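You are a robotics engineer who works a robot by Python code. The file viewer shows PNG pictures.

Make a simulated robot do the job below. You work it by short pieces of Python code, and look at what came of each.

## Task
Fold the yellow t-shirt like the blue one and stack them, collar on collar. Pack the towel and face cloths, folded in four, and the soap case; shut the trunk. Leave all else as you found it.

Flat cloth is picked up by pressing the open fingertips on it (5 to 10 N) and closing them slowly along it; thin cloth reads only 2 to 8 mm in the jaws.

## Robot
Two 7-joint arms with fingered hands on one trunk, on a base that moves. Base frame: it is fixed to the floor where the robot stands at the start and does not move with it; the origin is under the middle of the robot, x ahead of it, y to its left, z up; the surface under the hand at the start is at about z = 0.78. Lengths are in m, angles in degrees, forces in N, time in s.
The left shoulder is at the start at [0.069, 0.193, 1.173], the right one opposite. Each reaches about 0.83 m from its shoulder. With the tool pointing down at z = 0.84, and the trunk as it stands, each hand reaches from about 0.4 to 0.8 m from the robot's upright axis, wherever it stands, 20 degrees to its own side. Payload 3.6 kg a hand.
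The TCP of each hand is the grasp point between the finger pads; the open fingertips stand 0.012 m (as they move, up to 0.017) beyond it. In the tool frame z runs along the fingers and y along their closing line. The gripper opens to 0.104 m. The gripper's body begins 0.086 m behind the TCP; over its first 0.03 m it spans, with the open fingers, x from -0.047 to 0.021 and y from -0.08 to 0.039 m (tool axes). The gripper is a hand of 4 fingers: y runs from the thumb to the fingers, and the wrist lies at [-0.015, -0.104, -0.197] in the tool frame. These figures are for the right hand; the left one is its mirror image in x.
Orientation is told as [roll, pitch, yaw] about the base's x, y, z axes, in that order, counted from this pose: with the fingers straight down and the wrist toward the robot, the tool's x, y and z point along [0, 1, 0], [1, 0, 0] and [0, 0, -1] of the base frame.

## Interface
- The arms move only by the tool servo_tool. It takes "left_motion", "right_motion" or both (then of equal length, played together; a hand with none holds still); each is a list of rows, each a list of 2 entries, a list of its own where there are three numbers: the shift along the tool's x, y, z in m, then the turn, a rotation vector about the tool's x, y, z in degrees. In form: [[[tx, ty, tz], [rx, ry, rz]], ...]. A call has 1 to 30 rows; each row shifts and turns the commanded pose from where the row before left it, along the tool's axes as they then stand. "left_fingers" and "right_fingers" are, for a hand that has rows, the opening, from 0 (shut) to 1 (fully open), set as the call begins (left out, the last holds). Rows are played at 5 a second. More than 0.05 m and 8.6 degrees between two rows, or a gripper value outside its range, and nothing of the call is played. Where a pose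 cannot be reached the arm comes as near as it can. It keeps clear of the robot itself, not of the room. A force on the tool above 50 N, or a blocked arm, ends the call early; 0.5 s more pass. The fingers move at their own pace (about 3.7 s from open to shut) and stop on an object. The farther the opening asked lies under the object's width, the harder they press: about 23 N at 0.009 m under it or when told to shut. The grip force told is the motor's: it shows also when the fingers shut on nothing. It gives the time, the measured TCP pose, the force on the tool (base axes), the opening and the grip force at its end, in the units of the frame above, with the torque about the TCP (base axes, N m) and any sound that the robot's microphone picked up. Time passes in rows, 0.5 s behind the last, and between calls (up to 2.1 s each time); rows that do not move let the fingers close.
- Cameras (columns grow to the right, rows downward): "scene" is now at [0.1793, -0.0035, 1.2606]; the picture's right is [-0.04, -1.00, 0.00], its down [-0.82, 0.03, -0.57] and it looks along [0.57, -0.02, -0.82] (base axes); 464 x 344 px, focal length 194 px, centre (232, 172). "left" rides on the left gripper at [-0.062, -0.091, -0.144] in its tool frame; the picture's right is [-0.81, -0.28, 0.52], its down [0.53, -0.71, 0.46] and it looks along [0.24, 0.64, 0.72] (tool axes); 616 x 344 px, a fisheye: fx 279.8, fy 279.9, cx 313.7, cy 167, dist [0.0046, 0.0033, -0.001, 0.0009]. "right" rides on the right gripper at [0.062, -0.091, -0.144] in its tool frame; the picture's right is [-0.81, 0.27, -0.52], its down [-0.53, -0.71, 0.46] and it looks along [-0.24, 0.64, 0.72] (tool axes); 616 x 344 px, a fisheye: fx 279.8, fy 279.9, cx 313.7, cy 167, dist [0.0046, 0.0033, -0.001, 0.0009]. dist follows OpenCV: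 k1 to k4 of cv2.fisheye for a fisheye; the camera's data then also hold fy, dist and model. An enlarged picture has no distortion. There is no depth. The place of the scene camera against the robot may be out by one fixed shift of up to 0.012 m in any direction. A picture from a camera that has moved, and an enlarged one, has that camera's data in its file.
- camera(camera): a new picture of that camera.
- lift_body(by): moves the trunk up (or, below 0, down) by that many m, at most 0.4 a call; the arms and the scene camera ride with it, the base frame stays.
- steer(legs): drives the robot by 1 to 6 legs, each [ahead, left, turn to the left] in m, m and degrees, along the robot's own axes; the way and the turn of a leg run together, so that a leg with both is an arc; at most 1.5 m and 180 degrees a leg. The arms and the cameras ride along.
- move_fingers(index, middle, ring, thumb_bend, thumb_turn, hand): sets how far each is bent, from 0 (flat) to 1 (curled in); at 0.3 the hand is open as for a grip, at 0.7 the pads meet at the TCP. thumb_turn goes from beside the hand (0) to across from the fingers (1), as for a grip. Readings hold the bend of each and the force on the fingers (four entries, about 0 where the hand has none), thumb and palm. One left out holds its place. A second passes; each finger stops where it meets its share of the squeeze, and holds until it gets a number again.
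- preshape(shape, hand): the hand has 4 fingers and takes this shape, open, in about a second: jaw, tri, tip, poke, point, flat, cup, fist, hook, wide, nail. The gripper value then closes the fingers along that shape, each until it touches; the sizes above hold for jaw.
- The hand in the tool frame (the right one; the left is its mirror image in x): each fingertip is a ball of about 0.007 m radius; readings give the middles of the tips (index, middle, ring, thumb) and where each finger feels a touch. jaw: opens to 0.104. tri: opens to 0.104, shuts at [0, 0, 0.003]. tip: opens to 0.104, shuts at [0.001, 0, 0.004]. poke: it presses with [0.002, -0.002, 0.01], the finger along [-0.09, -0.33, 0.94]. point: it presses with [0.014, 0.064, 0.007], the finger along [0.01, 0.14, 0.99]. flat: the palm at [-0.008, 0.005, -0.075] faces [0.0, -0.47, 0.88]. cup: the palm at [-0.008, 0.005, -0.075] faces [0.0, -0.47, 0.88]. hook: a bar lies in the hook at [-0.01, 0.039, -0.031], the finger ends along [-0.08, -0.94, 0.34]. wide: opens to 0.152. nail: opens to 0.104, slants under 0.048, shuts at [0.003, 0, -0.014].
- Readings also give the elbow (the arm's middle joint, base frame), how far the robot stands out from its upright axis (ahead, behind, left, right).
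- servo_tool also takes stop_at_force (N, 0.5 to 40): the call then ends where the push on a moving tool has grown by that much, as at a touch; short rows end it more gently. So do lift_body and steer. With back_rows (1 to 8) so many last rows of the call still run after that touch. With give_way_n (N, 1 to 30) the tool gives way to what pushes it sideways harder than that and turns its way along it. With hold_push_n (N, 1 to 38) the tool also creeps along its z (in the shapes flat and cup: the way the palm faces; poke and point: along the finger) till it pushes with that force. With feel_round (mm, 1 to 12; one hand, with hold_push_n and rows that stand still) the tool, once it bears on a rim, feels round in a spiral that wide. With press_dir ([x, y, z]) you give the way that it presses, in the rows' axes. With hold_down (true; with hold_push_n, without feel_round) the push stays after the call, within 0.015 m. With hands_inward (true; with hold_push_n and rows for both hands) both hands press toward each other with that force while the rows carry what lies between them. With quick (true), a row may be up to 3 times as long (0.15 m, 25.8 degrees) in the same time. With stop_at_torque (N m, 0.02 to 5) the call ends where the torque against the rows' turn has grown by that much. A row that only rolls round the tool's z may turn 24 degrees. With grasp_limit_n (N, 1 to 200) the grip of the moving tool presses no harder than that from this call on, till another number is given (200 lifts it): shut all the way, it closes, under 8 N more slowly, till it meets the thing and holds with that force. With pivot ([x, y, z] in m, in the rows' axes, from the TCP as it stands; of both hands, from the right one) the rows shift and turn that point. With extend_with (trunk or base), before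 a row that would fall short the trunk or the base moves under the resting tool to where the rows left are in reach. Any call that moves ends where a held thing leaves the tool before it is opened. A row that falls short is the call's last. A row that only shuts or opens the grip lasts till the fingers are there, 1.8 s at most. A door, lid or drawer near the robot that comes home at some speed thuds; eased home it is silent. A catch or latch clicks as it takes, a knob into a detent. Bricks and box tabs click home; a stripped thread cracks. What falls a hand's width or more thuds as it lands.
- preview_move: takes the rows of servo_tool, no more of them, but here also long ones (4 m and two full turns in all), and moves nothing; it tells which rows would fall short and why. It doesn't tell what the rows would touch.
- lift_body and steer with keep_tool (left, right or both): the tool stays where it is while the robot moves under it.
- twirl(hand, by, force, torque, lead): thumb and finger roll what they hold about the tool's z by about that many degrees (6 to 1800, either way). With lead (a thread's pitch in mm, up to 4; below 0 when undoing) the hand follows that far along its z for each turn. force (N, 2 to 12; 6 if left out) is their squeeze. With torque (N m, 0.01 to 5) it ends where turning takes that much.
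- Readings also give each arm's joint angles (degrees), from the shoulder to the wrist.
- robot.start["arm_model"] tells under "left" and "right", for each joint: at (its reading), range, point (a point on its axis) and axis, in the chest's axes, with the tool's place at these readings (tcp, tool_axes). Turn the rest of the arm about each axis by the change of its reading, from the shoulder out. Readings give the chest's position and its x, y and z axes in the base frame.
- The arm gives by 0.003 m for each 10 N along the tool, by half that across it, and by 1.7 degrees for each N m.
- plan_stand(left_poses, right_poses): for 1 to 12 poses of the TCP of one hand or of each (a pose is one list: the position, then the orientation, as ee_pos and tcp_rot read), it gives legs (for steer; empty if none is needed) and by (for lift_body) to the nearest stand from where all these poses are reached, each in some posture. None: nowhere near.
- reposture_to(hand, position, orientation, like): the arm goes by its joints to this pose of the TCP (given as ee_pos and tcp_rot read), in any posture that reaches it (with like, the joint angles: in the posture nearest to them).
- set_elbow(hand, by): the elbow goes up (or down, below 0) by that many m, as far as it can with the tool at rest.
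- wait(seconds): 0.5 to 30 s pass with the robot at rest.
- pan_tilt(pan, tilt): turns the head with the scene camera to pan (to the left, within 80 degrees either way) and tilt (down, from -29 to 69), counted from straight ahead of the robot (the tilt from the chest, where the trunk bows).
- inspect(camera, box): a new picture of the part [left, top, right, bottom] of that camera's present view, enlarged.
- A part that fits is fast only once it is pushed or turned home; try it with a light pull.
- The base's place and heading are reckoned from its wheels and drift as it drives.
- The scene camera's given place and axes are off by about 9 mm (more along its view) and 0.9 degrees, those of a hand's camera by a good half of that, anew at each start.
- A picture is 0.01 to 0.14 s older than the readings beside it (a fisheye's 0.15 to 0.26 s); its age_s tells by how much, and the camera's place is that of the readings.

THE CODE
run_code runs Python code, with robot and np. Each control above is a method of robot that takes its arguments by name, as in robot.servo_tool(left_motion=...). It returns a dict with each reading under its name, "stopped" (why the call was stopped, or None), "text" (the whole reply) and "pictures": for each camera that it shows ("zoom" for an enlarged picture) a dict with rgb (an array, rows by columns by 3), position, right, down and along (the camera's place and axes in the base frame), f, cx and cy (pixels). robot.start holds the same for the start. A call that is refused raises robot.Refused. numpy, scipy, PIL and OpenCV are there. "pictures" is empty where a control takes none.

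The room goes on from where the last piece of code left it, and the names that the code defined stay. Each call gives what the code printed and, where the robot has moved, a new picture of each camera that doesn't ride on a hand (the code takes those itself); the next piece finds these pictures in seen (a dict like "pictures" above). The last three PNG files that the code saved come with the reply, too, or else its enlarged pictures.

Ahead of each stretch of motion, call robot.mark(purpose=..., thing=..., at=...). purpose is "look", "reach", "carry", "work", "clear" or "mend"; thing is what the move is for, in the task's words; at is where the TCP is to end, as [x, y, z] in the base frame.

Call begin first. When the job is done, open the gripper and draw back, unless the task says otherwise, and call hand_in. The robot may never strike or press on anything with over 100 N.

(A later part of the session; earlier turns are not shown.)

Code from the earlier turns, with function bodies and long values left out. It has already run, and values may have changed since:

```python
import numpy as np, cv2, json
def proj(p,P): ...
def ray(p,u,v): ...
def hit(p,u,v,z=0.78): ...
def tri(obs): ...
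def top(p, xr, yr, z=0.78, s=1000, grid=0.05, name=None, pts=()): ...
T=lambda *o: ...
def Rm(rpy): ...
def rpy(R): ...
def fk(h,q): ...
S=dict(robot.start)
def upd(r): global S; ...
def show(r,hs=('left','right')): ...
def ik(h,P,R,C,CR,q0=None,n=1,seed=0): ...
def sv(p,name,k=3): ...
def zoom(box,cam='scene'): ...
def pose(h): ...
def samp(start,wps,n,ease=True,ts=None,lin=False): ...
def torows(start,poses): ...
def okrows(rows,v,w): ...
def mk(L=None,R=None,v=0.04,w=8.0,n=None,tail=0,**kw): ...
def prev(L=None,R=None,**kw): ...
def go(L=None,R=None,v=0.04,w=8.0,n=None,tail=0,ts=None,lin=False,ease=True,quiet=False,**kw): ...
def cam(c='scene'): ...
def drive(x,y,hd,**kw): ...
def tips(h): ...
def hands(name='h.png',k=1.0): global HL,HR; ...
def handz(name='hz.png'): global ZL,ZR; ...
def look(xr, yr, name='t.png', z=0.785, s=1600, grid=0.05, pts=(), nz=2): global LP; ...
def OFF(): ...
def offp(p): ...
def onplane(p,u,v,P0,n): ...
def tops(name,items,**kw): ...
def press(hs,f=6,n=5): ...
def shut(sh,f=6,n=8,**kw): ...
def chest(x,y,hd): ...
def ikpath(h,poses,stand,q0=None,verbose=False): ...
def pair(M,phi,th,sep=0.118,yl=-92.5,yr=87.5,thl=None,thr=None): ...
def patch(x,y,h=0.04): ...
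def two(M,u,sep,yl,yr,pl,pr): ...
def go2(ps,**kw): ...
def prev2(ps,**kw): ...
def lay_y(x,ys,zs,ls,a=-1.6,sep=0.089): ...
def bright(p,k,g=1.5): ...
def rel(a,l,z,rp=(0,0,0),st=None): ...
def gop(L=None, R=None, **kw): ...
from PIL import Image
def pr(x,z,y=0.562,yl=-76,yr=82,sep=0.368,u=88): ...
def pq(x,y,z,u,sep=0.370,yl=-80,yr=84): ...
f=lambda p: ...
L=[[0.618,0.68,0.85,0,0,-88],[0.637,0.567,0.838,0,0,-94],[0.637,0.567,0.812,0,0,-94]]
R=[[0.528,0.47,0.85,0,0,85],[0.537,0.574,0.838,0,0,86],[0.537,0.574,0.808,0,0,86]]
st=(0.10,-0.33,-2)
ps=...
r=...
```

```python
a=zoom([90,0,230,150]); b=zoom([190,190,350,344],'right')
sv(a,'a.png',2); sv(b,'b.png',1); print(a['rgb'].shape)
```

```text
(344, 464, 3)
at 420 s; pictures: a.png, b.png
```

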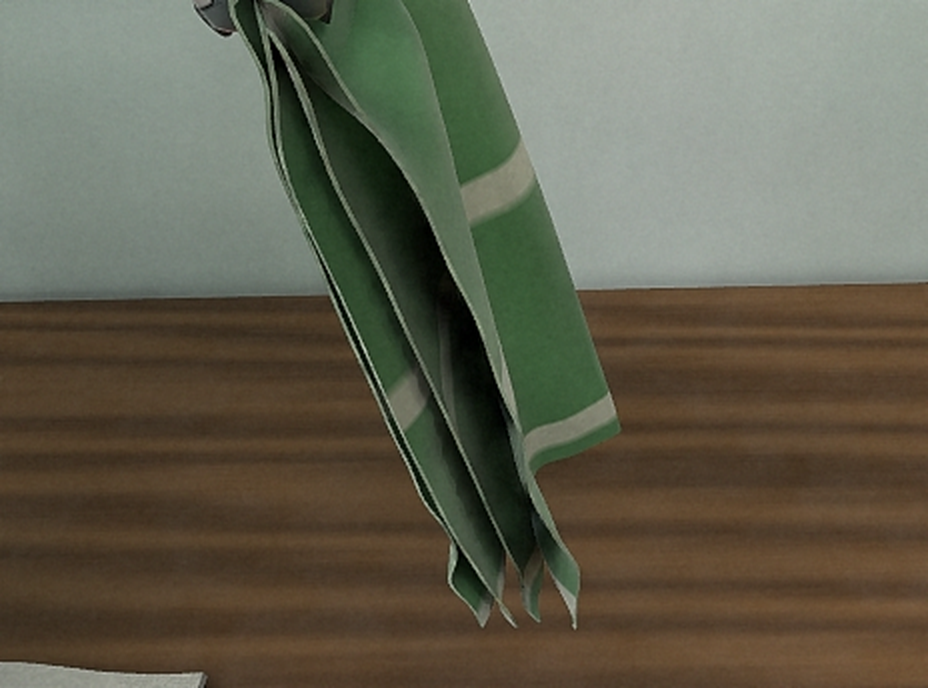

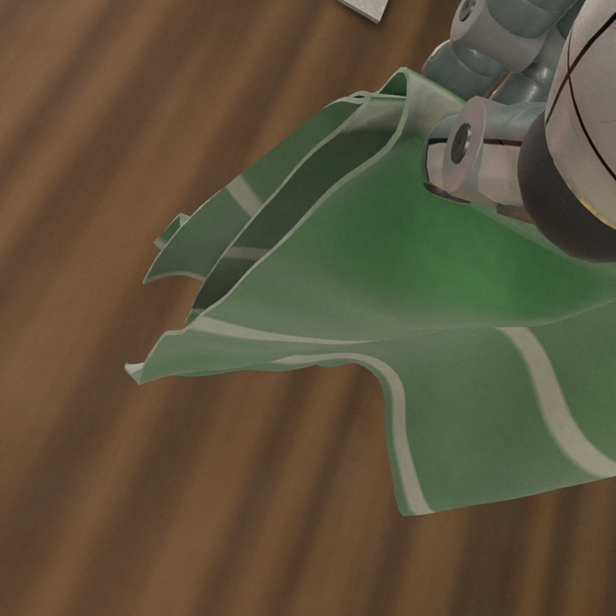

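```python
print(tri([(a,576/2,628/2),(b,125,367)])); print(tri([(a,620/2,430/2),(b,405,515)])); print(tri([(a,516/2,627/2),(b,143,282)]))
print({k:v for k,v in S.items() if 'stand' in k or 'out' in k})
```

```text
(array([0.5474, 0.575 , 0.9095]), [np.float64(0.004389956299259292), np.float64(0.0043899562992594145)])
(array([0.6808, 0.5594, 0.9128]), [np.float64(0.0035679574875076498), np.float64(0.0035679574875077517)])
(array([0.5377, 0.6008, 0.9236]), [np.float64(0.0026067960276980554), np.float64(0.0026067960276980424)])
{'stands out': [0.6, 0.26, 0.41, 0.3], "left joints allow a turn about the tool's z of": [30.0, -70.0], "right joints allow a turn about the tool's z of": [30.0, -70.0], 'right hand out of reach, approached as far as the arm can': "row 19 (row 19: the arm would meet the robot's body; short by 0.021 m and 2.0 degrees)"}
at 420 s; pictures: none, as the robot has not moved
```

```python
robot.mark(purpose='carry',thing='towel',at=[0.56,-0.21,1.19])
ps=[two([0.60,0.60,1.188],-3,0.097,-93,87,0,0)]
r=prev([p[0] for p in ps],[p[1] for p in ps])
if 'every row is in reach' in r['text']:
    r=go2(ps,v=0.02)
    r=drive(0.085,-0.29,-2)
    p=cam()
```

```text
1 rows: every row is in reach
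left fingertips at the last pose, as now bent (base frame): [[0.644, 0.591, 1.184], [0.66, 0.593, 1.183], [0.677, 0.597, 1.188], [0.65, 0.606, 1.185]]
right fingertips at the last pose, as now bent (base frame): [[0.547, 0.606, 1.184], [0.563, 0.604, 1.183], [0.579, 0.601, 1.188], [0.552, 0.59, 1.185]]
t 420.6 stopped None base [0.1043, 0.5007, -3.0] chest [0.1541, 0.495, 1.1821] [-0.407, 0.129]
  left [0.6484, 0.5976, 1.1881] [0.1, 0.1, -93.1] F [0.4, 0.7, -0.5] w 0.0 g 22.8 [0.0, 0.1, 0.1, 0.1, 0.1, 0.0] q [121.2, 30.4, -49.9, 67.5, 106.0, -105.0, -42.4] el [0.467, 0.81, 1.209]
  right [0.5524, 0.6024, 1.188] [-0.3, 0.0, 87.4] F [0.0, 0.3, -0.1] w 0.0 g 22.7 [0.0, 0.1, 0.0, 0.0, 0.0, 0.0] q [145.2, 12.8, -88.3, 81.3, 127.7, -66.2, -20.5] el [0.434, 0.246, 1.317]
  >> left joints allow a turn about the tool's z of: [30.0, -80.0]
  >> right joints allow a turn about the tool's z of: [40.0, -60.0]
t 427.9 stopped None base [0.0807, -0.2803, -2.1] chest [0.1324, -0.2821, 1.1821] [-0.406, 0.13]
  left [0.6247, -0.1709, 1.1884] [0.2, 0.1, -92.0] F [0.4, 0.3, -0.1] w 0.0 g 23.2 [0.1, 0.0, 0.0, 0.0, 0.0, 0.1] q [121.2, 30.4, -49.8, 67.6, 106.0, -104.9, -42.4] el [0.44, 0.04, 1.208]
  right [0.5284, -0.1675, 1.1882] [-0.3, -0.1, 88.5] F [0.1, 0.2, 0.2] w 0.0 g 22.7 [0.1, 0.0, 0.1, 0.1, 0.0, 0.1] q [145.2, 12.8, -88.3, 81.4, 127.7, -66.1, -20.4] el [0.417, -0.525, 1.317]
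at 428 s; pictures: scene
```

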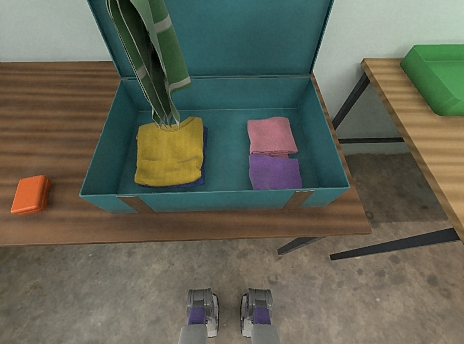

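```python
look((0.33,0.80),(-0.62,0.08),z=0.80,s=2000,grid=0.02,name='t.png')
top(LP,(0.33,0.80),(-0.62,0.08),z=0.90,s=2000,grid=0.02,name='u.png')
hands()
```

```text
at 433 s; pictures: t.png, u.png, h.png
```

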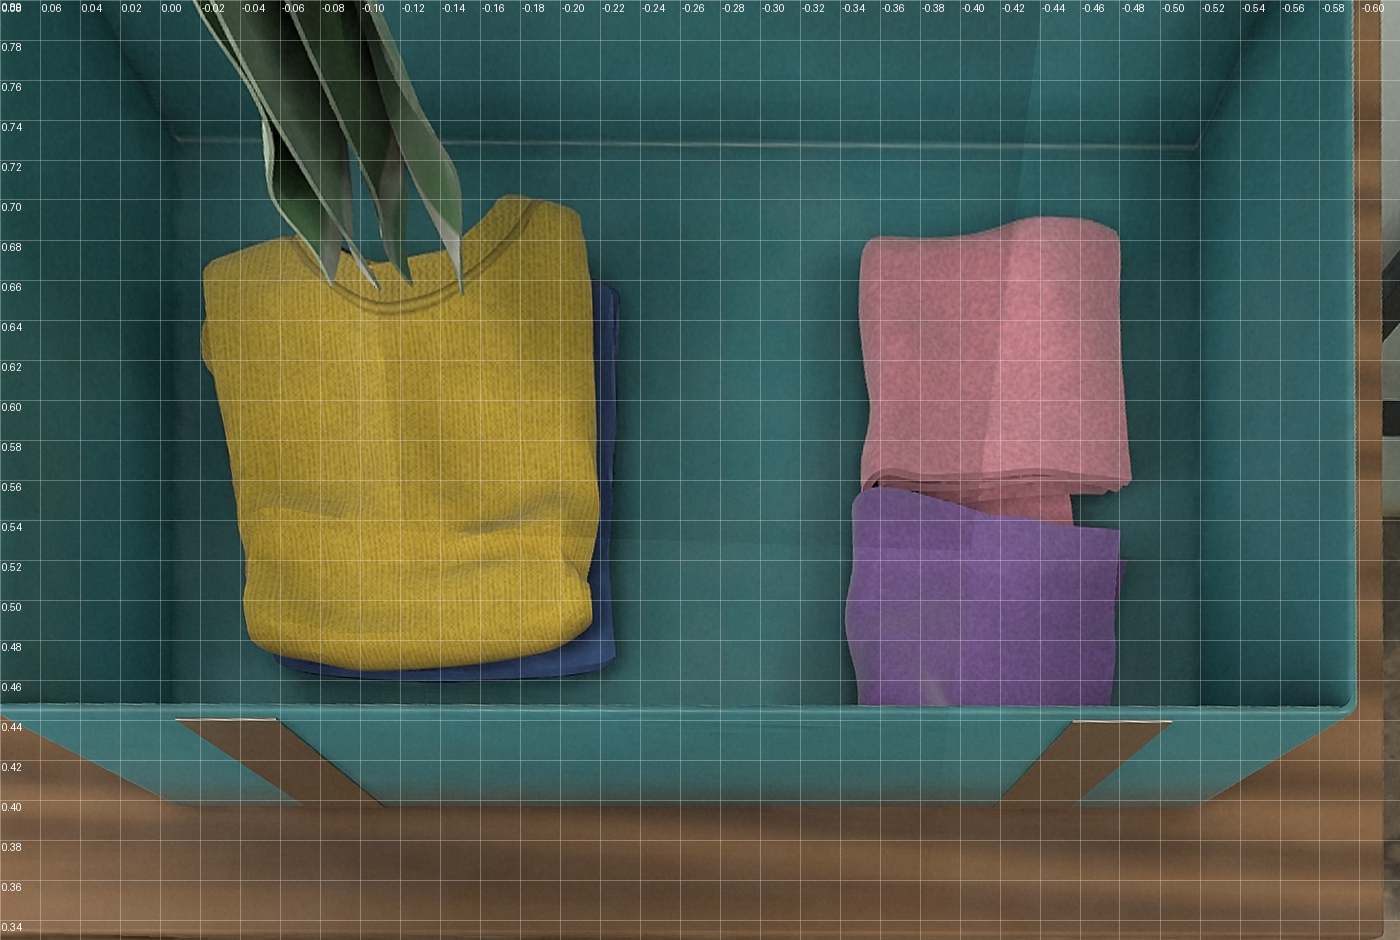

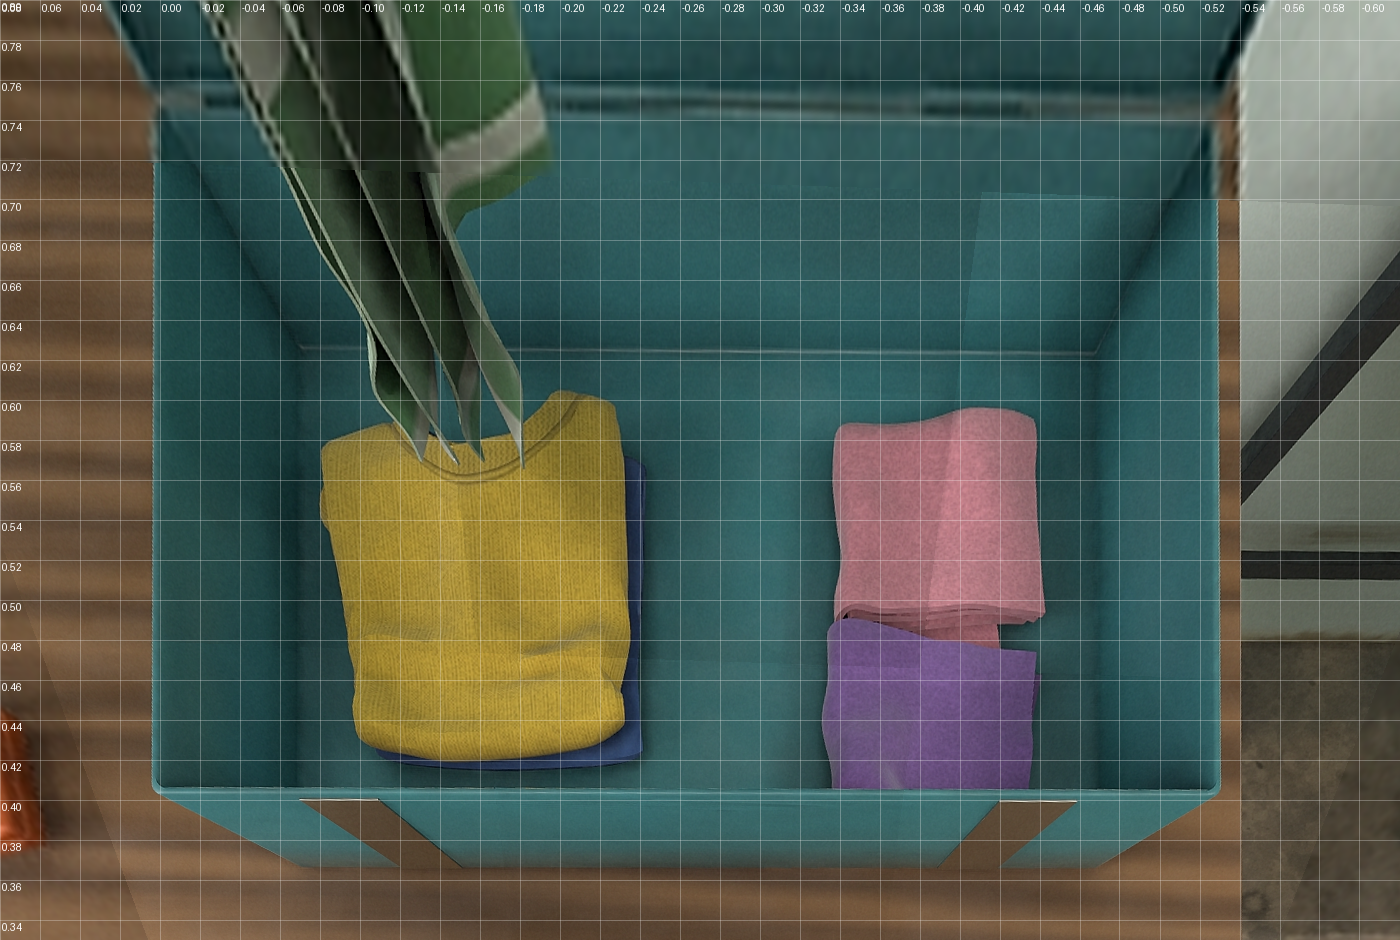

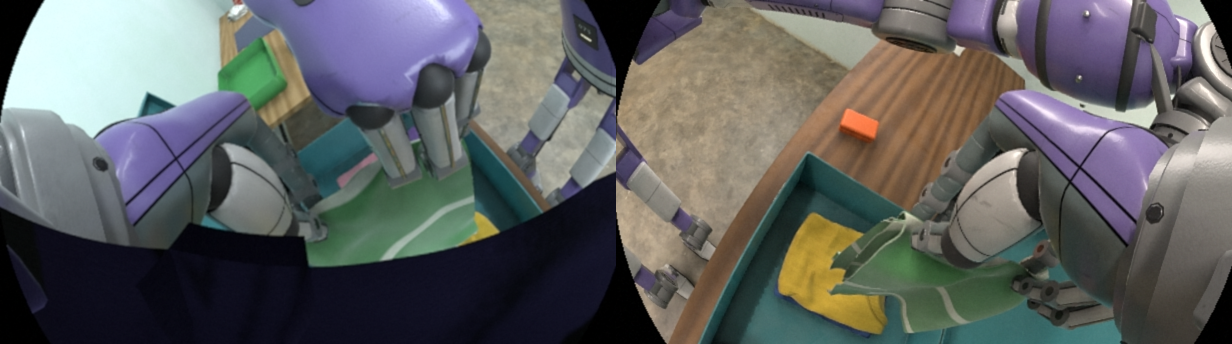

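```python
robot.mark(purpose='carry',thing='towel',at=[0.566,-0.458,0.836])
def pt(y,z,l=0,x=0.614): return two([x,y,z],-0.5,0.097,-90.5,89.5,-l,l)
ps=[pt(-0.15,1.13,x=0.605),pt(-0.15,1.098),pt(-0.19,1.075),pt(-0.24,1.047),pt(-0.30,1.005),pt(-0.37,0.94),pt(-0.425,0.88,-2),pt(-0.452,0.848,-3)]
r=gop([p[0] for p in ps],[p[1] for p in ps],v=0.028)
look((0.40,0.80),(-0.58,-0.10),z=0.81,s=2400,grid=0.02,name='t.png'); hands()
```

```text
25 rows: every row is in reach
left fingertips at the last pose, as now bent (base frame): [[0.658, -0.458, 0.844], [0.674, -0.456, 0.843], [0.691, -0.451, 0.848], [0.664, -0.443, 0.846]]
right fingertips at the last pose, as now bent (base frame): [[0.561, -0.448, 0.844], [0.577, -0.449, 0.843], [0.593, -0.451, 0.848], [0.567, -0.463, 0.845]]
t 439.2 stopped None base [0.0807, -0.2801, -2.1] chest [0.1323, -0.2815, 1.1823] [-0.406, 0.13]
  left [0.6619, -0.4516, 0.8482] [0.1, 3.1, -90.7] F [0.4, 0.8, -0.2] w 0.0 g 22.6 [0.1, 0.0, 0.1, 0.0, 0.1, 0.0] q [101.7, -13.4, -76.1, 24.3, 96.8, -63.4, -60.4] el [0.44, -0.199, 1.098]
  right [0.5655, -0.4519, 0.8475] [0.0, -2.6, 89.5] F [0.1, 0.4, 0.3] w 0.0 g 23.3 [0.0, 0.0, 0.1, 0.1, 0.0, 0.0] q [107.1, 52.1, -99.0, 90.2, 122.1, -52.8, -70.4] el [0.345, -0.71, 1.129]
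  >> left joints allow a turn about the tool's z of: [0.0, -80.0]
  >> right joints allow a turn about the tool's z of: [30.0, -80.0]
at 442 s; pictures: scene, t.png, h.png
```

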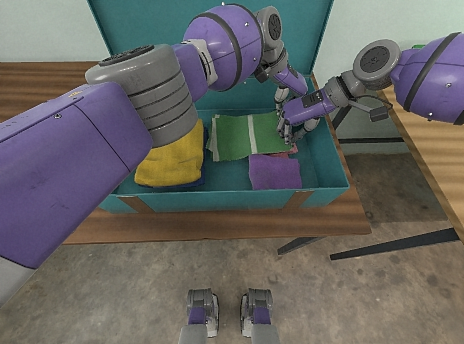

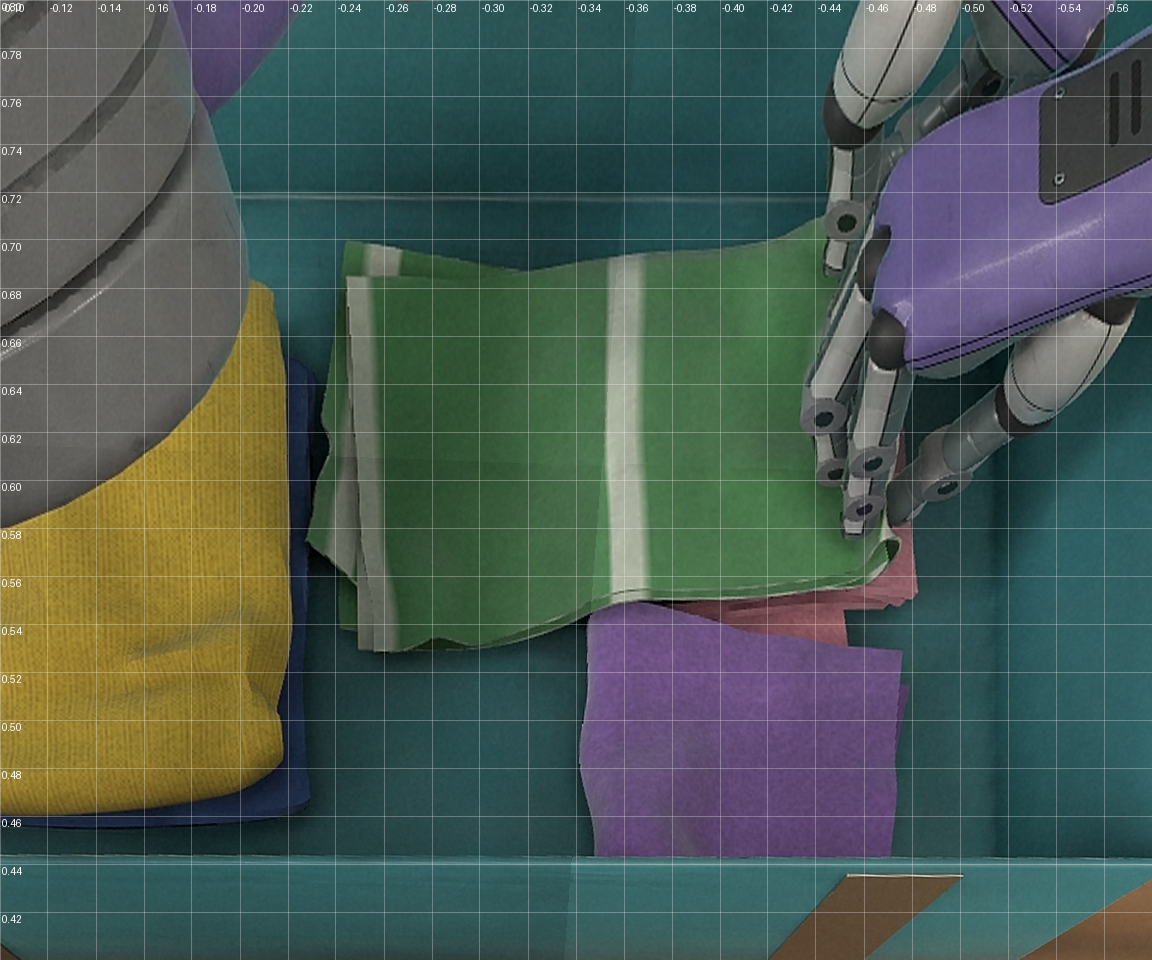

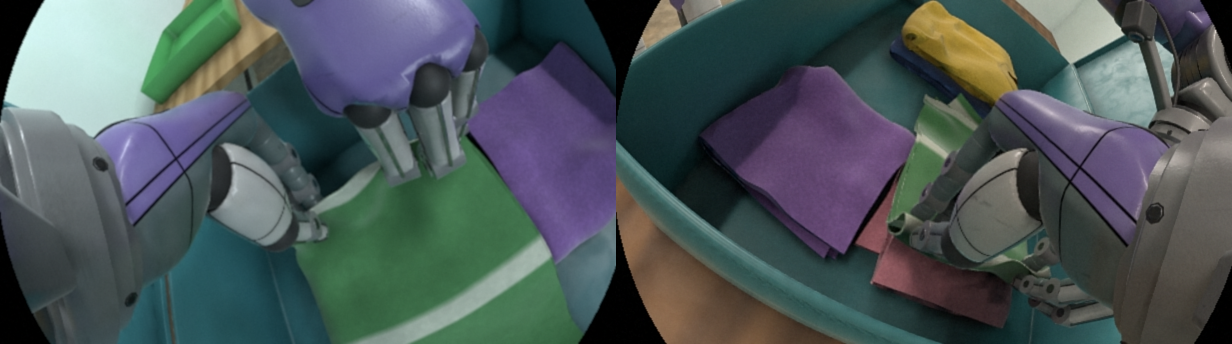

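```python
r=go2([pt(-0.458,0.834,-3)],v=0.01,quiet=True)
robot.mark(purpose='clear',thing='towel',at=[0.56,-0.42,0.99])
r=go2([pt(-0.459,0.840,-3)],n=5,left_fingers=0.34,right_fingers=0.34,quiet=True)
L=[[0.662,-0.457,0.875,0,2,-90.5],[0.645,-0.40,0.95,0,0,-85],[0.60,-0.20,0.99,0,0,-55]]
R=[[0.565,-0.457,0.875,0,-2,89.5],[0.555,-0.45,0.95,0,0,84],[0.55,-0.44,0.99,0,0,55]]
r=gop(L,R)
look((0.40,0.80),(-0.58,-0.0),z=0.81,s=2400,grid=0.02,name='t.png'); hands()
```

```text
11 rows: every row is in reach
left fingertips at the last pose, as now bent (base frame): [[0.612, -0.224, 0.985], [0.626, -0.214, 0.985], [0.64, -0.205, 0.988], [0.588, -0.179, 0.986]]
right fingertips at the last pose, as now bent (base frame): [[0.56, -0.417, 0.987], [0.574, -0.426, 0.988], [0.587, -0.435, 0.99], [0.535, -0.462, 0.987]]
t 450.0 stopped None base [0.0807, -0.2801, -2.1] chest [0.1325, -0.2814, 1.1821] [-0.406, 0.13]
  left [0.6022, -0.2002, 0.9891] [0.0, -0.4, -55.2] F [0.3, 0.7, 0.0] w 0.036 g 0.1 [0.0, 0.1, 0.0, 0.0, 0.2, 0.0] q [133.1, 50.0, -107.3, 108.6, 94.7, -44.5, 4.9] el [0.381, 0.124, 1.223]
  right [0.5507, -0.4407, 0.9903] [0.0, 0.0, 55.0] F [-0.1, 0.3, 0.0] w 0.0357 g 0.0 [0.0, 0.1, 0.0, 0.0, 0.1, 0.1] q [130.1, 62.2, -102.1, 116.8, 97.1, -49.4, -4.2] el [0.302, -0.743, 1.203]
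  >> left joints allow a turn about the tool's z of: [160.0, -170.0]
  >> right joints allow a turn about the tool's z of: [160.0, -170.0]
at 450 s; pictures: scene, t.png, h.png
```

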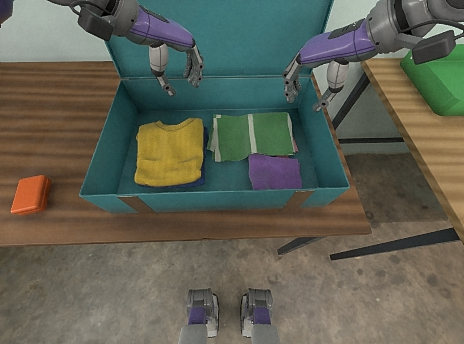

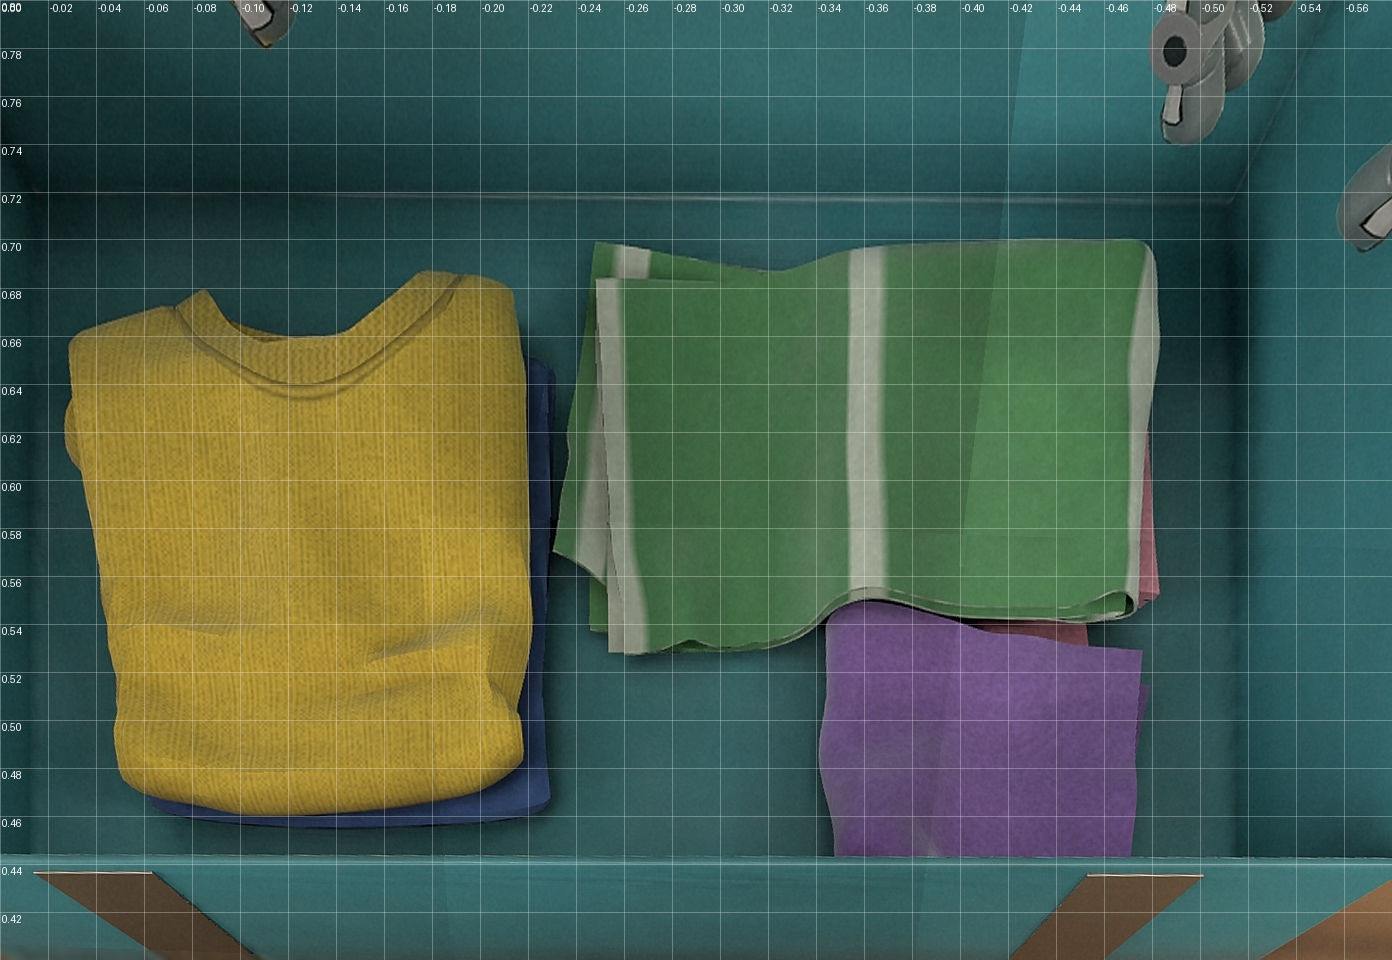

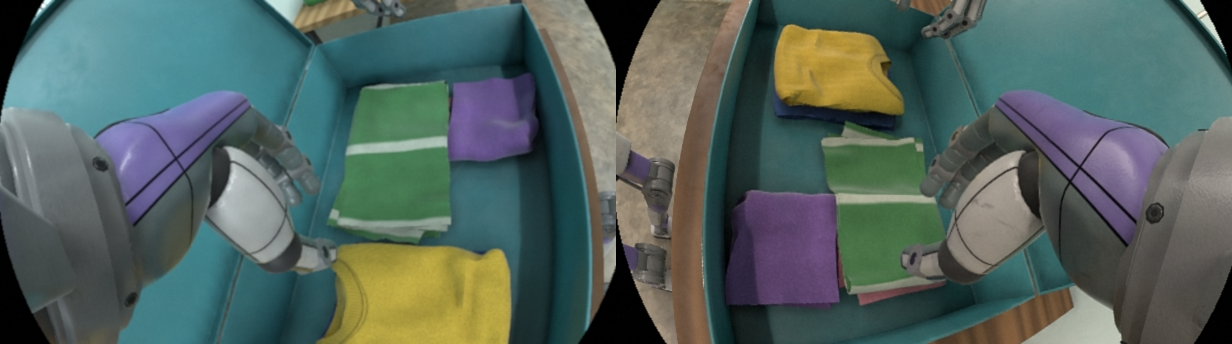

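```python
for st in [(0.07,0.70,0),(0.07,0.72,-2),(0.07,0.68,8)]:
    print(st)
    R=[[0.515,0.885,0.85,0,0,-4],[0.515,0.885,0.793,0,0,-4],[0.52,0.75,0.793,0,0,-4],[0.52,0.60,0.793,0,0,-4]]
    L=[[0.535,0.81,0.85,0,0,-4],[0.535,0.81,0.793,0,0,-4],[0.55,0.81,0.95,0,0,-4],[0.47,0.81,0.94,0,0,-4],[0.62,0.81,0.805,0,0,-4],[0.62,0.70,0.80,0,0,-92]]
    print(ikpath('right',R,st,verbose=True),ikpath('left',L,st,verbose=True))
```

```text
(0.07, 0.7, 0)
   right [ 0.52  0.88  0.85  0.    0.   -4.  ] True [ 108.  -11. -104.   87.   45.  -89.  109.] [0.43 0.6  1.11] [0.41 0.88 1.05]
   right [ 0.52  0.88  0.79  0.    0.   -4.  ] True [ 102.  -13. -109.   81.   40.  -83.  110.] [0.42 0.6  1.08] [0.41 0.88 0.99]
   right [ 0.52  0.75  0.79  0.    0.   -4.  ] True [ 106.   11. -114.  106.   35.  -83.  115.] [0.44 0.48 1.1 ] [0.41 0.74 0.99]
   right [ 0.52  0.6   0.79  0.    0.   -4.  ] True [ 111.   37. -121.  122.   26.  -73.  111.] [0.4  0.34 1.13] [0.41 0.59 0.99]
   left [ 0.54  0.81  0.85  0.    0.   -4.  ] True [ 105.   48. -102.  126.   32.  -73.   87.] [0.36 1.1  1.12] [0.43 0.83 1.05]
   left [ 0.54  0.81  0.79  0.    0.   -4.  ] True [  98.   46. -105.  120.   24.  -68.   90.] [0.36 1.1  1.09] [0.43 0.83 0.99]
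   left [ 0.55  0.81  0.95  0.    0.   -4.  ] True [116.  49. -94. 128.  50. -79.  80.] [0.36 1.11 1.16] [0.45 0.83 1.15]
   left [ 0.47  0.81  0.94  0.    0.   -4.  ] False [ 119.   51. -100.  144.   46.  -85.   93.] [0.36 1.12 1.17] [0.37 0.83 1.14]
   left [ 0.62  0.81  0.8   0.    0.   -4.  ] True [ 101.   40. -100.  103.   34.  -60.   79.] [0.38 1.07 1.1 ] [0.52 0.83 1.  ]
   left [  0.62   0.7    0.8    0.     0.   -92.  ] True [ 97.  22. -88.  65. 108. -55. -61.] [0.42 0.98 1.07] [0.64 0.8  1.  ]
++++ +++-++
(0.07, 0.72, -2)
   right [ 0.52  0.88  0.85  0.    0.   -4.  ] True [ 107.  -10. -103.   90.   43.  -89.  108.] [0.43 0.6  1.11] [0.41 0.88 1.05]
   right [ 0.52  0.88  0.79  0.    0.   -4.  ] True [ 101.  -11. -109.   84.   38.  -84.  109.] [0.42 0.6  1.08] [0.41 0.88 0.99]
   right [ 0.52  0.75  0.79  0.    0.   -4.  ] True [ 105.   12. -113.  108.   33.  -82.  112.] [0.43 0.47 1.1 ] [0.41 0.74 0.99]
   right [ 0.52  0.6   0.79  0.    0.   -4.  ] True [ 110.   39. -120.  122.   25.  -71.  107.] [0.38 0.34 1.13] [0.41 0.59 0.99]
   left [ 0.54  0.81  0.85  0.    0.   -4.  ] True [ 105.   47. -102.  126.   32.  -75.   90.] [0.38 1.11 1.11] [0.43 0.83 1.05]
   left [ 0.54  0.81  0.79  0.    0.   -4.  ] True [  98.   44. -105.  120.   23.  -71.   92.] [0.38 1.1  1.09] [0.43 0.83 0.99]
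   left [ 0.55  0.81  0.95  0.    0.   -4.  ] True [116.  48. -93. 129.  49. -81.  83.] [0.38 1.11 1.16] [0.45 0.83 1.15]
   left [ 0.47  0.81  0.94  0.    0.   -4.  ] False [ 121.   49. -103.  144.   46.  -86.   97.] [0.38 1.12 1.18] [0.37 0.83 1.14]
   left [ 0.62  0.81  0.8   0.    0.   -4.  ] True [ 101.   40. -101.  104.   33.  -62.   81.] [0.4  1.08 1.1 ] [0.52 0.83 1.  ]
   left [  0.62   0.7    0.8    0.     0.   -92.  ] True [ 96.  22. -86.  66. 104. -55. -58.] [0.43 0.99 1.06] [0.64 0.8  1.  ]
++++ +++-++
(0.07, 0.68, 8)
   right [ 0.52  0.88  0.85  0.    0.   -4.  ] True [ 108.   -6. -104.   89.   46.  -91.  113.] [0.46 0.6  1.12] [0.41 0.88 1.05]
   right [ 0.52  0.88  0.79  0.    0.   -4.  ] True [ 103.   -7. -109.   83.   41.  -86.  114.] [0.45 0.61 1.09] [0.41 0.88 0.99]
   right [ 0.52  0.75  0.79  0.    0.   -4.  ] True [ 106.   16. -114.  109.   35.  -86.  119.] [0.47 0.48 1.1 ] [0.41 0.74 0.99]
   right [ 0.52  0.6   0.79  0.    0.   -4.  ] True [ 110.   43. -122.  126.   24.  -77.  116.] [0.43 0.34 1.13] [0.41 0.59 0.99]
   left [ 0.54  0.81  0.85  0.    0.   -4.  ] True [ 105.   41. -101.  121.   34.  -69.   81.] [0.33 1.1  1.11] [0.43 0.83 1.05]
   left [ 0.54  0.81  0.79  0.    0.   -4.  ] True [  98.   39. -103.  115.   26.  -65.   83.] [0.33 1.09 1.08] [0.43 0.83 0.99]
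   left [ 0.55  0.81  0.95  0.    0.   -4.  ] True [116.  42. -93. 122.  51. -75.  75.] [0.34 1.1  1.16] [0.45 0.83 1.15]
   left [ 0.47  0.81  0.94  0.    0.   -4.  ] True [114.  46. -94. 140.  46. -83.  85.] [0.32 1.12 1.15] [0.37 0.83 1.14]
   left [ 0.62  0.81  0.8   0.    0.   -4.  ] True [ 102.   32. -100.   97.   37.  -57.   72.] [0.36 1.06 1.09] [0.52 0.83 1.  ]
   left [  0.62   0.7    0.8    0.     0.   -92.  ] True [ 95.  10. -81.  54. 104. -62. -68.] [0.39 0.95 1.06] [0.64 0.8  1.  ]
++++ ++++++
at 450 s; pictures: none, as the robot has not moved
```

```python
robot.mark(purpose='reach',thing='white face cloth',at=[0.515,0.885,0.80])
r=drive(0.075,0.72,0)
print(S['stands out'])
look((0.30,0.85),(0.55,1.30),z=0.783,s=1800,grid=0.02,name='t.png'); hands()
```

```text
t 459.1 stopped None base [0.0798, 0.7, -0.1] chest [0.1289, 0.7026, 1.1821] [-0.406, 0.13]
  left [0.5959, 0.7992, 0.9892] [0.0, -0.3, -53.4] F [0.8, 0.7, 0.2] w 0.036 g 0.0 [0.1, 0.0, 0.0, 0.1, 0.1, 0.1] q [133.1, 49.9, -107.3, 108.5, 94.8, -44.6, 4.7] el [0.364, 1.115, 1.223]
  right [0.5517, 0.5572, 0.9908] [0.0, 0.0, 57.0] F [0.0, 0.0, -0.1] w 0.0357 g 0.0 [0.0, 0.0, 0.0, 0.0, 0.0, 0.0] q [130.1, 62.2, -102.0, 116.8, 97.2, -49.5, -4.2] el [0.314, 0.246, 1.203]
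[0.58, 0.26, 0.48, 0.52]
at 459 s; pictures: scene, t.png, h.png
```

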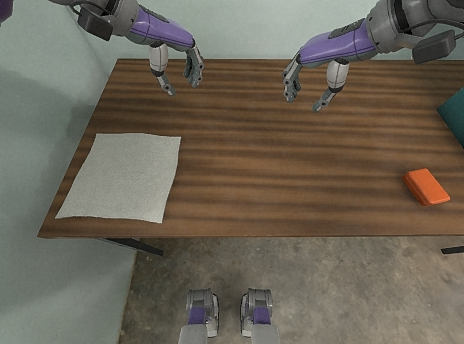

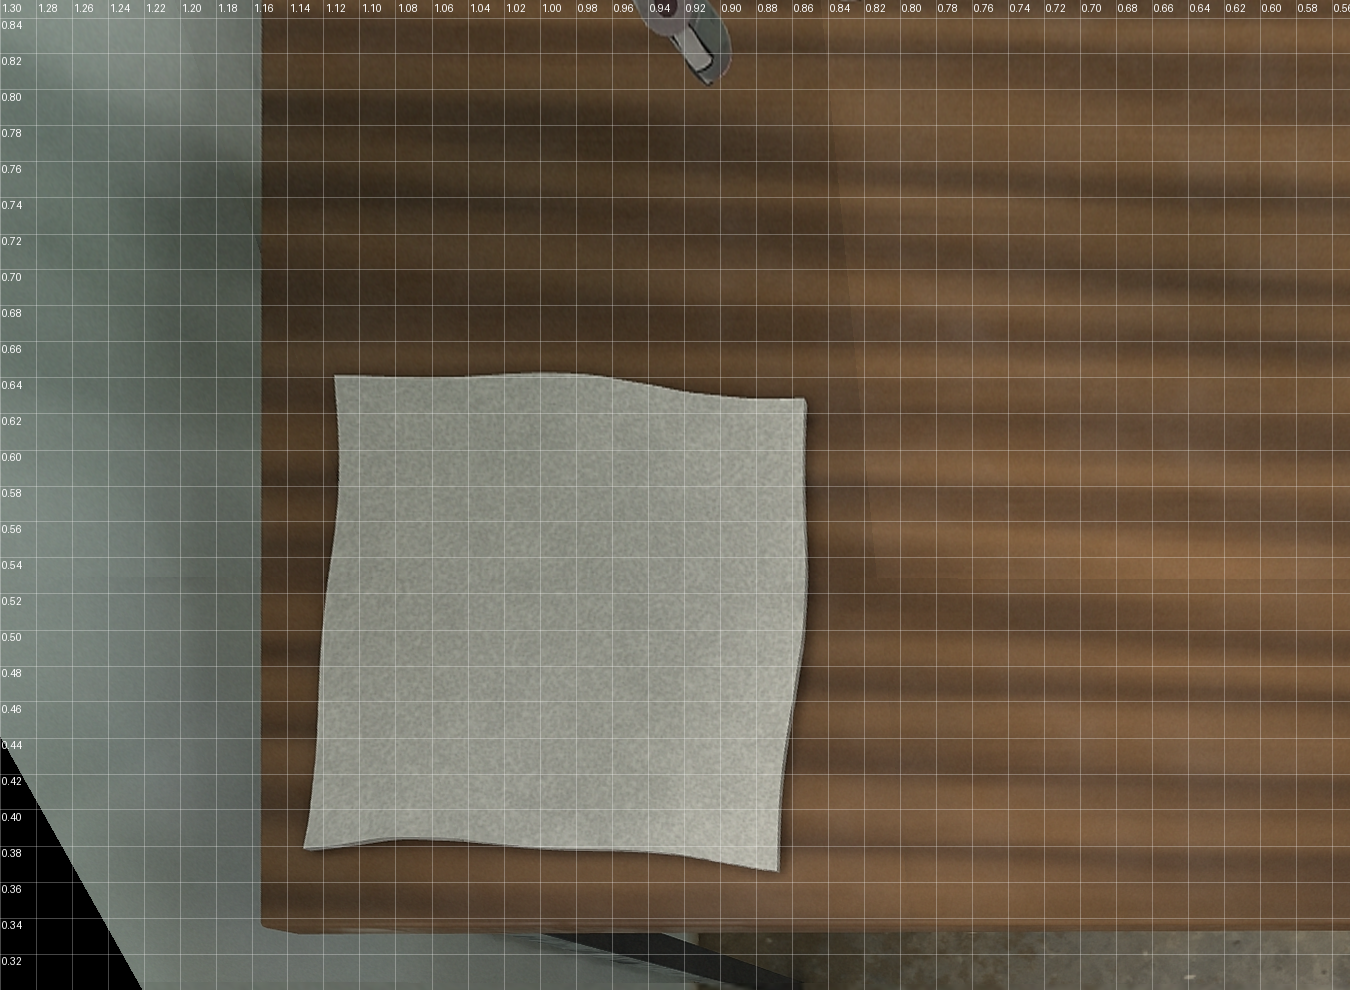

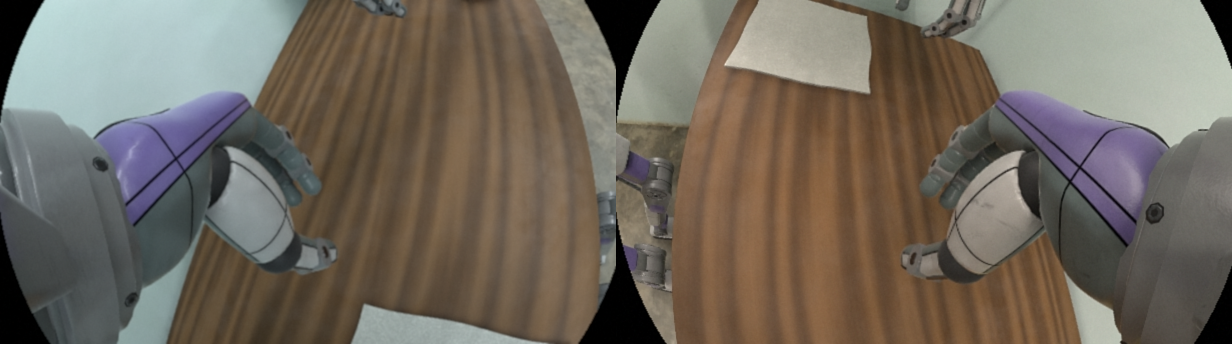

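```python
p=cam(); print('wall',hit(p,135,252,0.0),hit(p,119,340,0.0))
robot.mark(purpose='reach',thing='white face cloth',at=[0.497,0.897,0.80])
L=[[0.52,0.875,0.87,0,0,-50],[0.497,0.897,0.802,0,0,-48]]
R=[[0.535,0.49,0.93,0,0,35],[0.53,0.45,0.89,0,0,20]]
r=gop(L,R,v=0.033,quiet=True)
r=press(['left'],4,5)
robot.mark(purpose='carry',thing='white face cloth',at=[0.517,0.657,0.794])
z=pose('left')[2]
r=gop([[0.517,0.657,z,0,0,-47]],None,v=0.025,hold_push_n=4)
look((0.33,0.75),(0.50,1.0),z=0.783,s=2400,grid=0.02,name='t.png'); hands()
```

```text
wall [0.3714 1.2832 0.    ] [-0.0374  1.2677 -0.    ]
9 rows: every row is in reach
left fingertips at the last pose, as now bent (base frame): [[0.509, 0.874, 0.798], [0.522, 0.885, 0.798], [0.534, 0.897, 0.801], [0.479, 0.916, 0.799]]
right fingertips at the last pose, as now bent (base frame): [[0.551, 0.464, 0.886], [0.557, 0.448, 0.887], [0.563, 0.433, 0.89], [0.505, 0.441, 0.887]]
t 462.6 stopped None base [0.0797, 0.7, -0.1] chest [0.1286, 0.7021, 1.1823] [-0.406, 0.13]
  left [0.4964, 0.8967, 0.7949] [-0.1, 0.0, -48.0] F [0.4, 0.7, 2.6] w 0.036 g 0.1 [0.0, 0.1, 0.1, 0.1, 0.0, 0.0] q [109.6, 69.0, -117.9, 119.2, 55.7, -25.0, 18.3] el [0.28, 1.177, 1.14]
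  >> left joints allow a turn about the tool's z of: [0.0, -140.0]
13 rows: every row is in reach
left fingertips at the last pose, as now bent (base frame): [[0.53, 0.635, 0.79], [0.543, 0.646, 0.79], [0.555, 0.658, 0.793], [0.5, 0.676, 0.791]]
t 465.7 stopped None base [0.0797, 0.7, -0.1] chest [0.1285, 0.7024, 1.1823] [-0.406, 0.13]
  left [0.5174, 0.6573, 0.7948] [0.0, -0.1, -47.0] F [0.5, 2.2, 4.4] w 0.035 g 0.1 [0.0, 0.0, 0.1, 0.0, 0.0, 0.0] q [94.8, 29.3, -98.5, 110.7, 35.5, -52.4, 50.7] el [0.409, 1.022, 1.057]
  >> left joints allow a turn about the tool's z of: [30.0, -140.0]
at 466 s; pictures: scene, t.png, h.png
```

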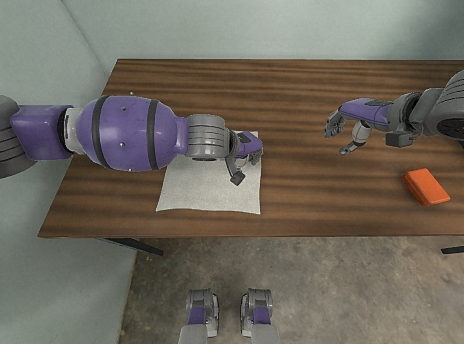

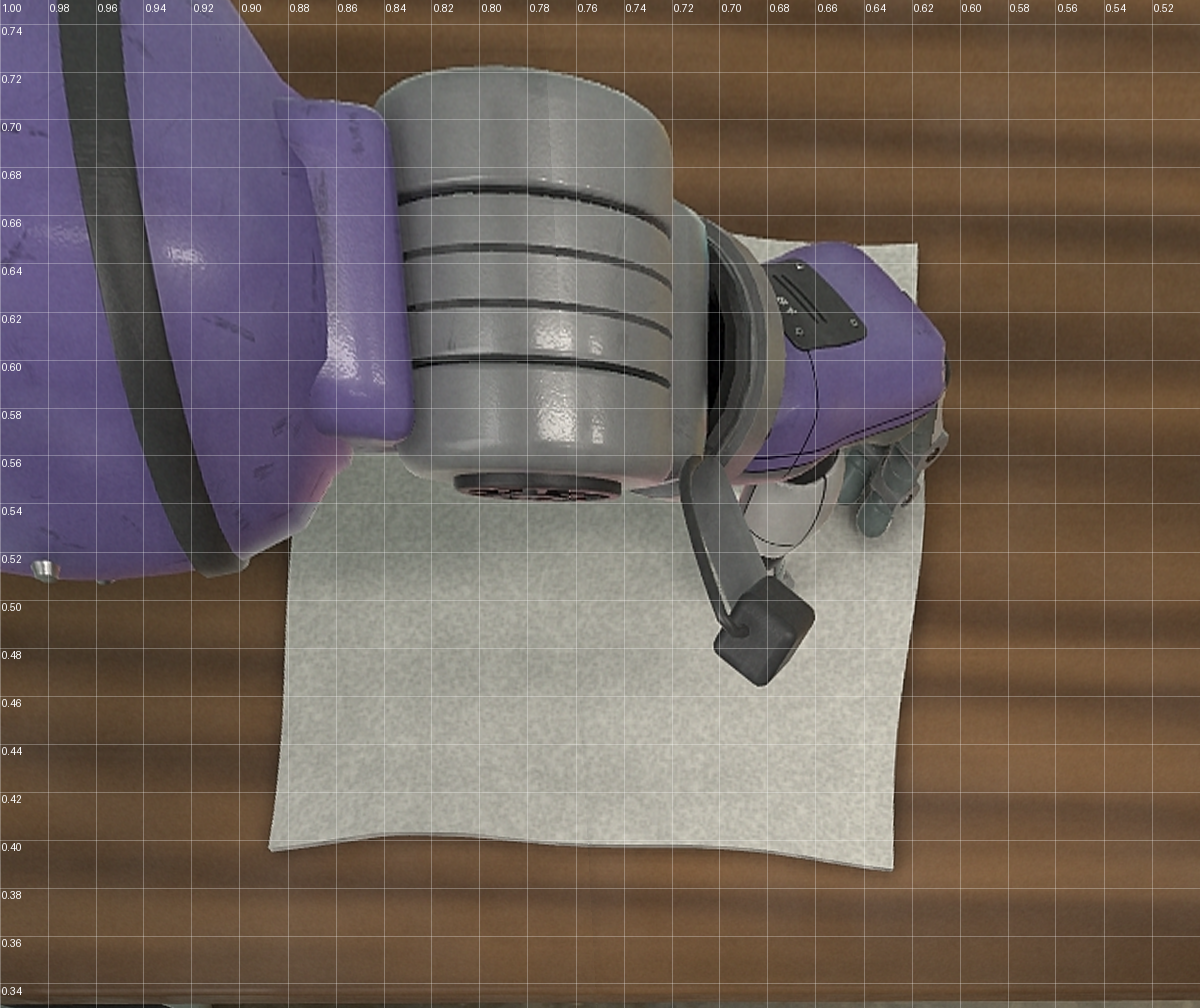

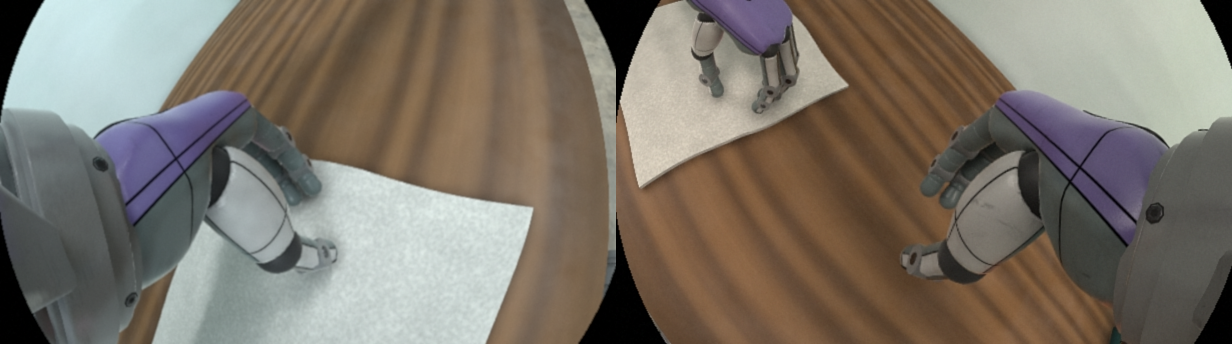

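```python
robot.mark(purpose='reach',thing='white face cloth',at=[0.528,0.850,0.80])
L=[[0.518,0.665,0.825,0,0,-46],[0.524,0.77,0.845,0,0,-24],[0.528,0.845,0.835,0,0,-5],[0.528,0.850,0.812,0,0,-2]]
R=[[0.53,0.455,0.89,0,0,20],[0.526,0.53,0.865,0,0,10],[0.521,0.635,0.838,0,0,0],[0.520,0.644,0.812,0,0,-2]]
r=gop(L,R,v=0.03)
hands()
top([HL],(0.36,0.70),(0.58,0.92),z=0.785,s=2000,grid=0.02,name='u.png'); top([HR],(0.36,0.70),(0.58,0.92),z=0.785,s=2000,grid=0.02,name='v.png')
Image.fromarray(np.hstack([np.array(Image.open('u.png')),np.array(Image.open('v.png'))])).save('u.png')
```

```text
12 rows: every row is in reach
left fingertips at the last pose, as now bent (base frame): [[0.552, 0.843, 0.806], [0.553, 0.86, 0.806], [0.554, 0.877, 0.809], [0.502, 0.85, 0.807]]
right fingertips at the last pose, as now bent (base frame): [[0.547, 0.649, 0.807], [0.546, 0.632, 0.808], [0.545, 0.616, 0.811], [0.495, 0.645, 0.808]]
t 468.5 stopped None base [0.0797, 0.7, -0.1] chest [0.129, 0.7022, 1.1819] [-0.406, 0.13]
  left [0.5276, 0.8497, 0.8101] [0.3, 0.1, -1.8] F [0.5, 0.5, -0.2] w 0.036 g 0.1 [0.0, 0.0, 0.0, 0.0, 0.0, 0.1] q [89.4, 54.5, -92.8, 126.3, 23.8, -71.8, 82.7] el [0.327, 1.132, 1.074]
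  right [0.522, 0.6445, 0.8117] [-0.1, 0.0, -2.2] F [0.0, 0.1, 0.2] w 0.0357 g 0.0 [0.1, 0.0, 0.0, 0.1, 0.0, 0.1] q [101.2, 34.5, -106.0, 122.6, 27.0, -82.7, 102.0] el [0.4049, 0.355, 1.087]
  >> left joints allow a turn about the tool's z of: [50.0, -100.0]
  >> right joints allow a turn about the tool's z of: [80.0, -70.0]
at 469 s; pictures: scene, h.png, v.png, u.png
```

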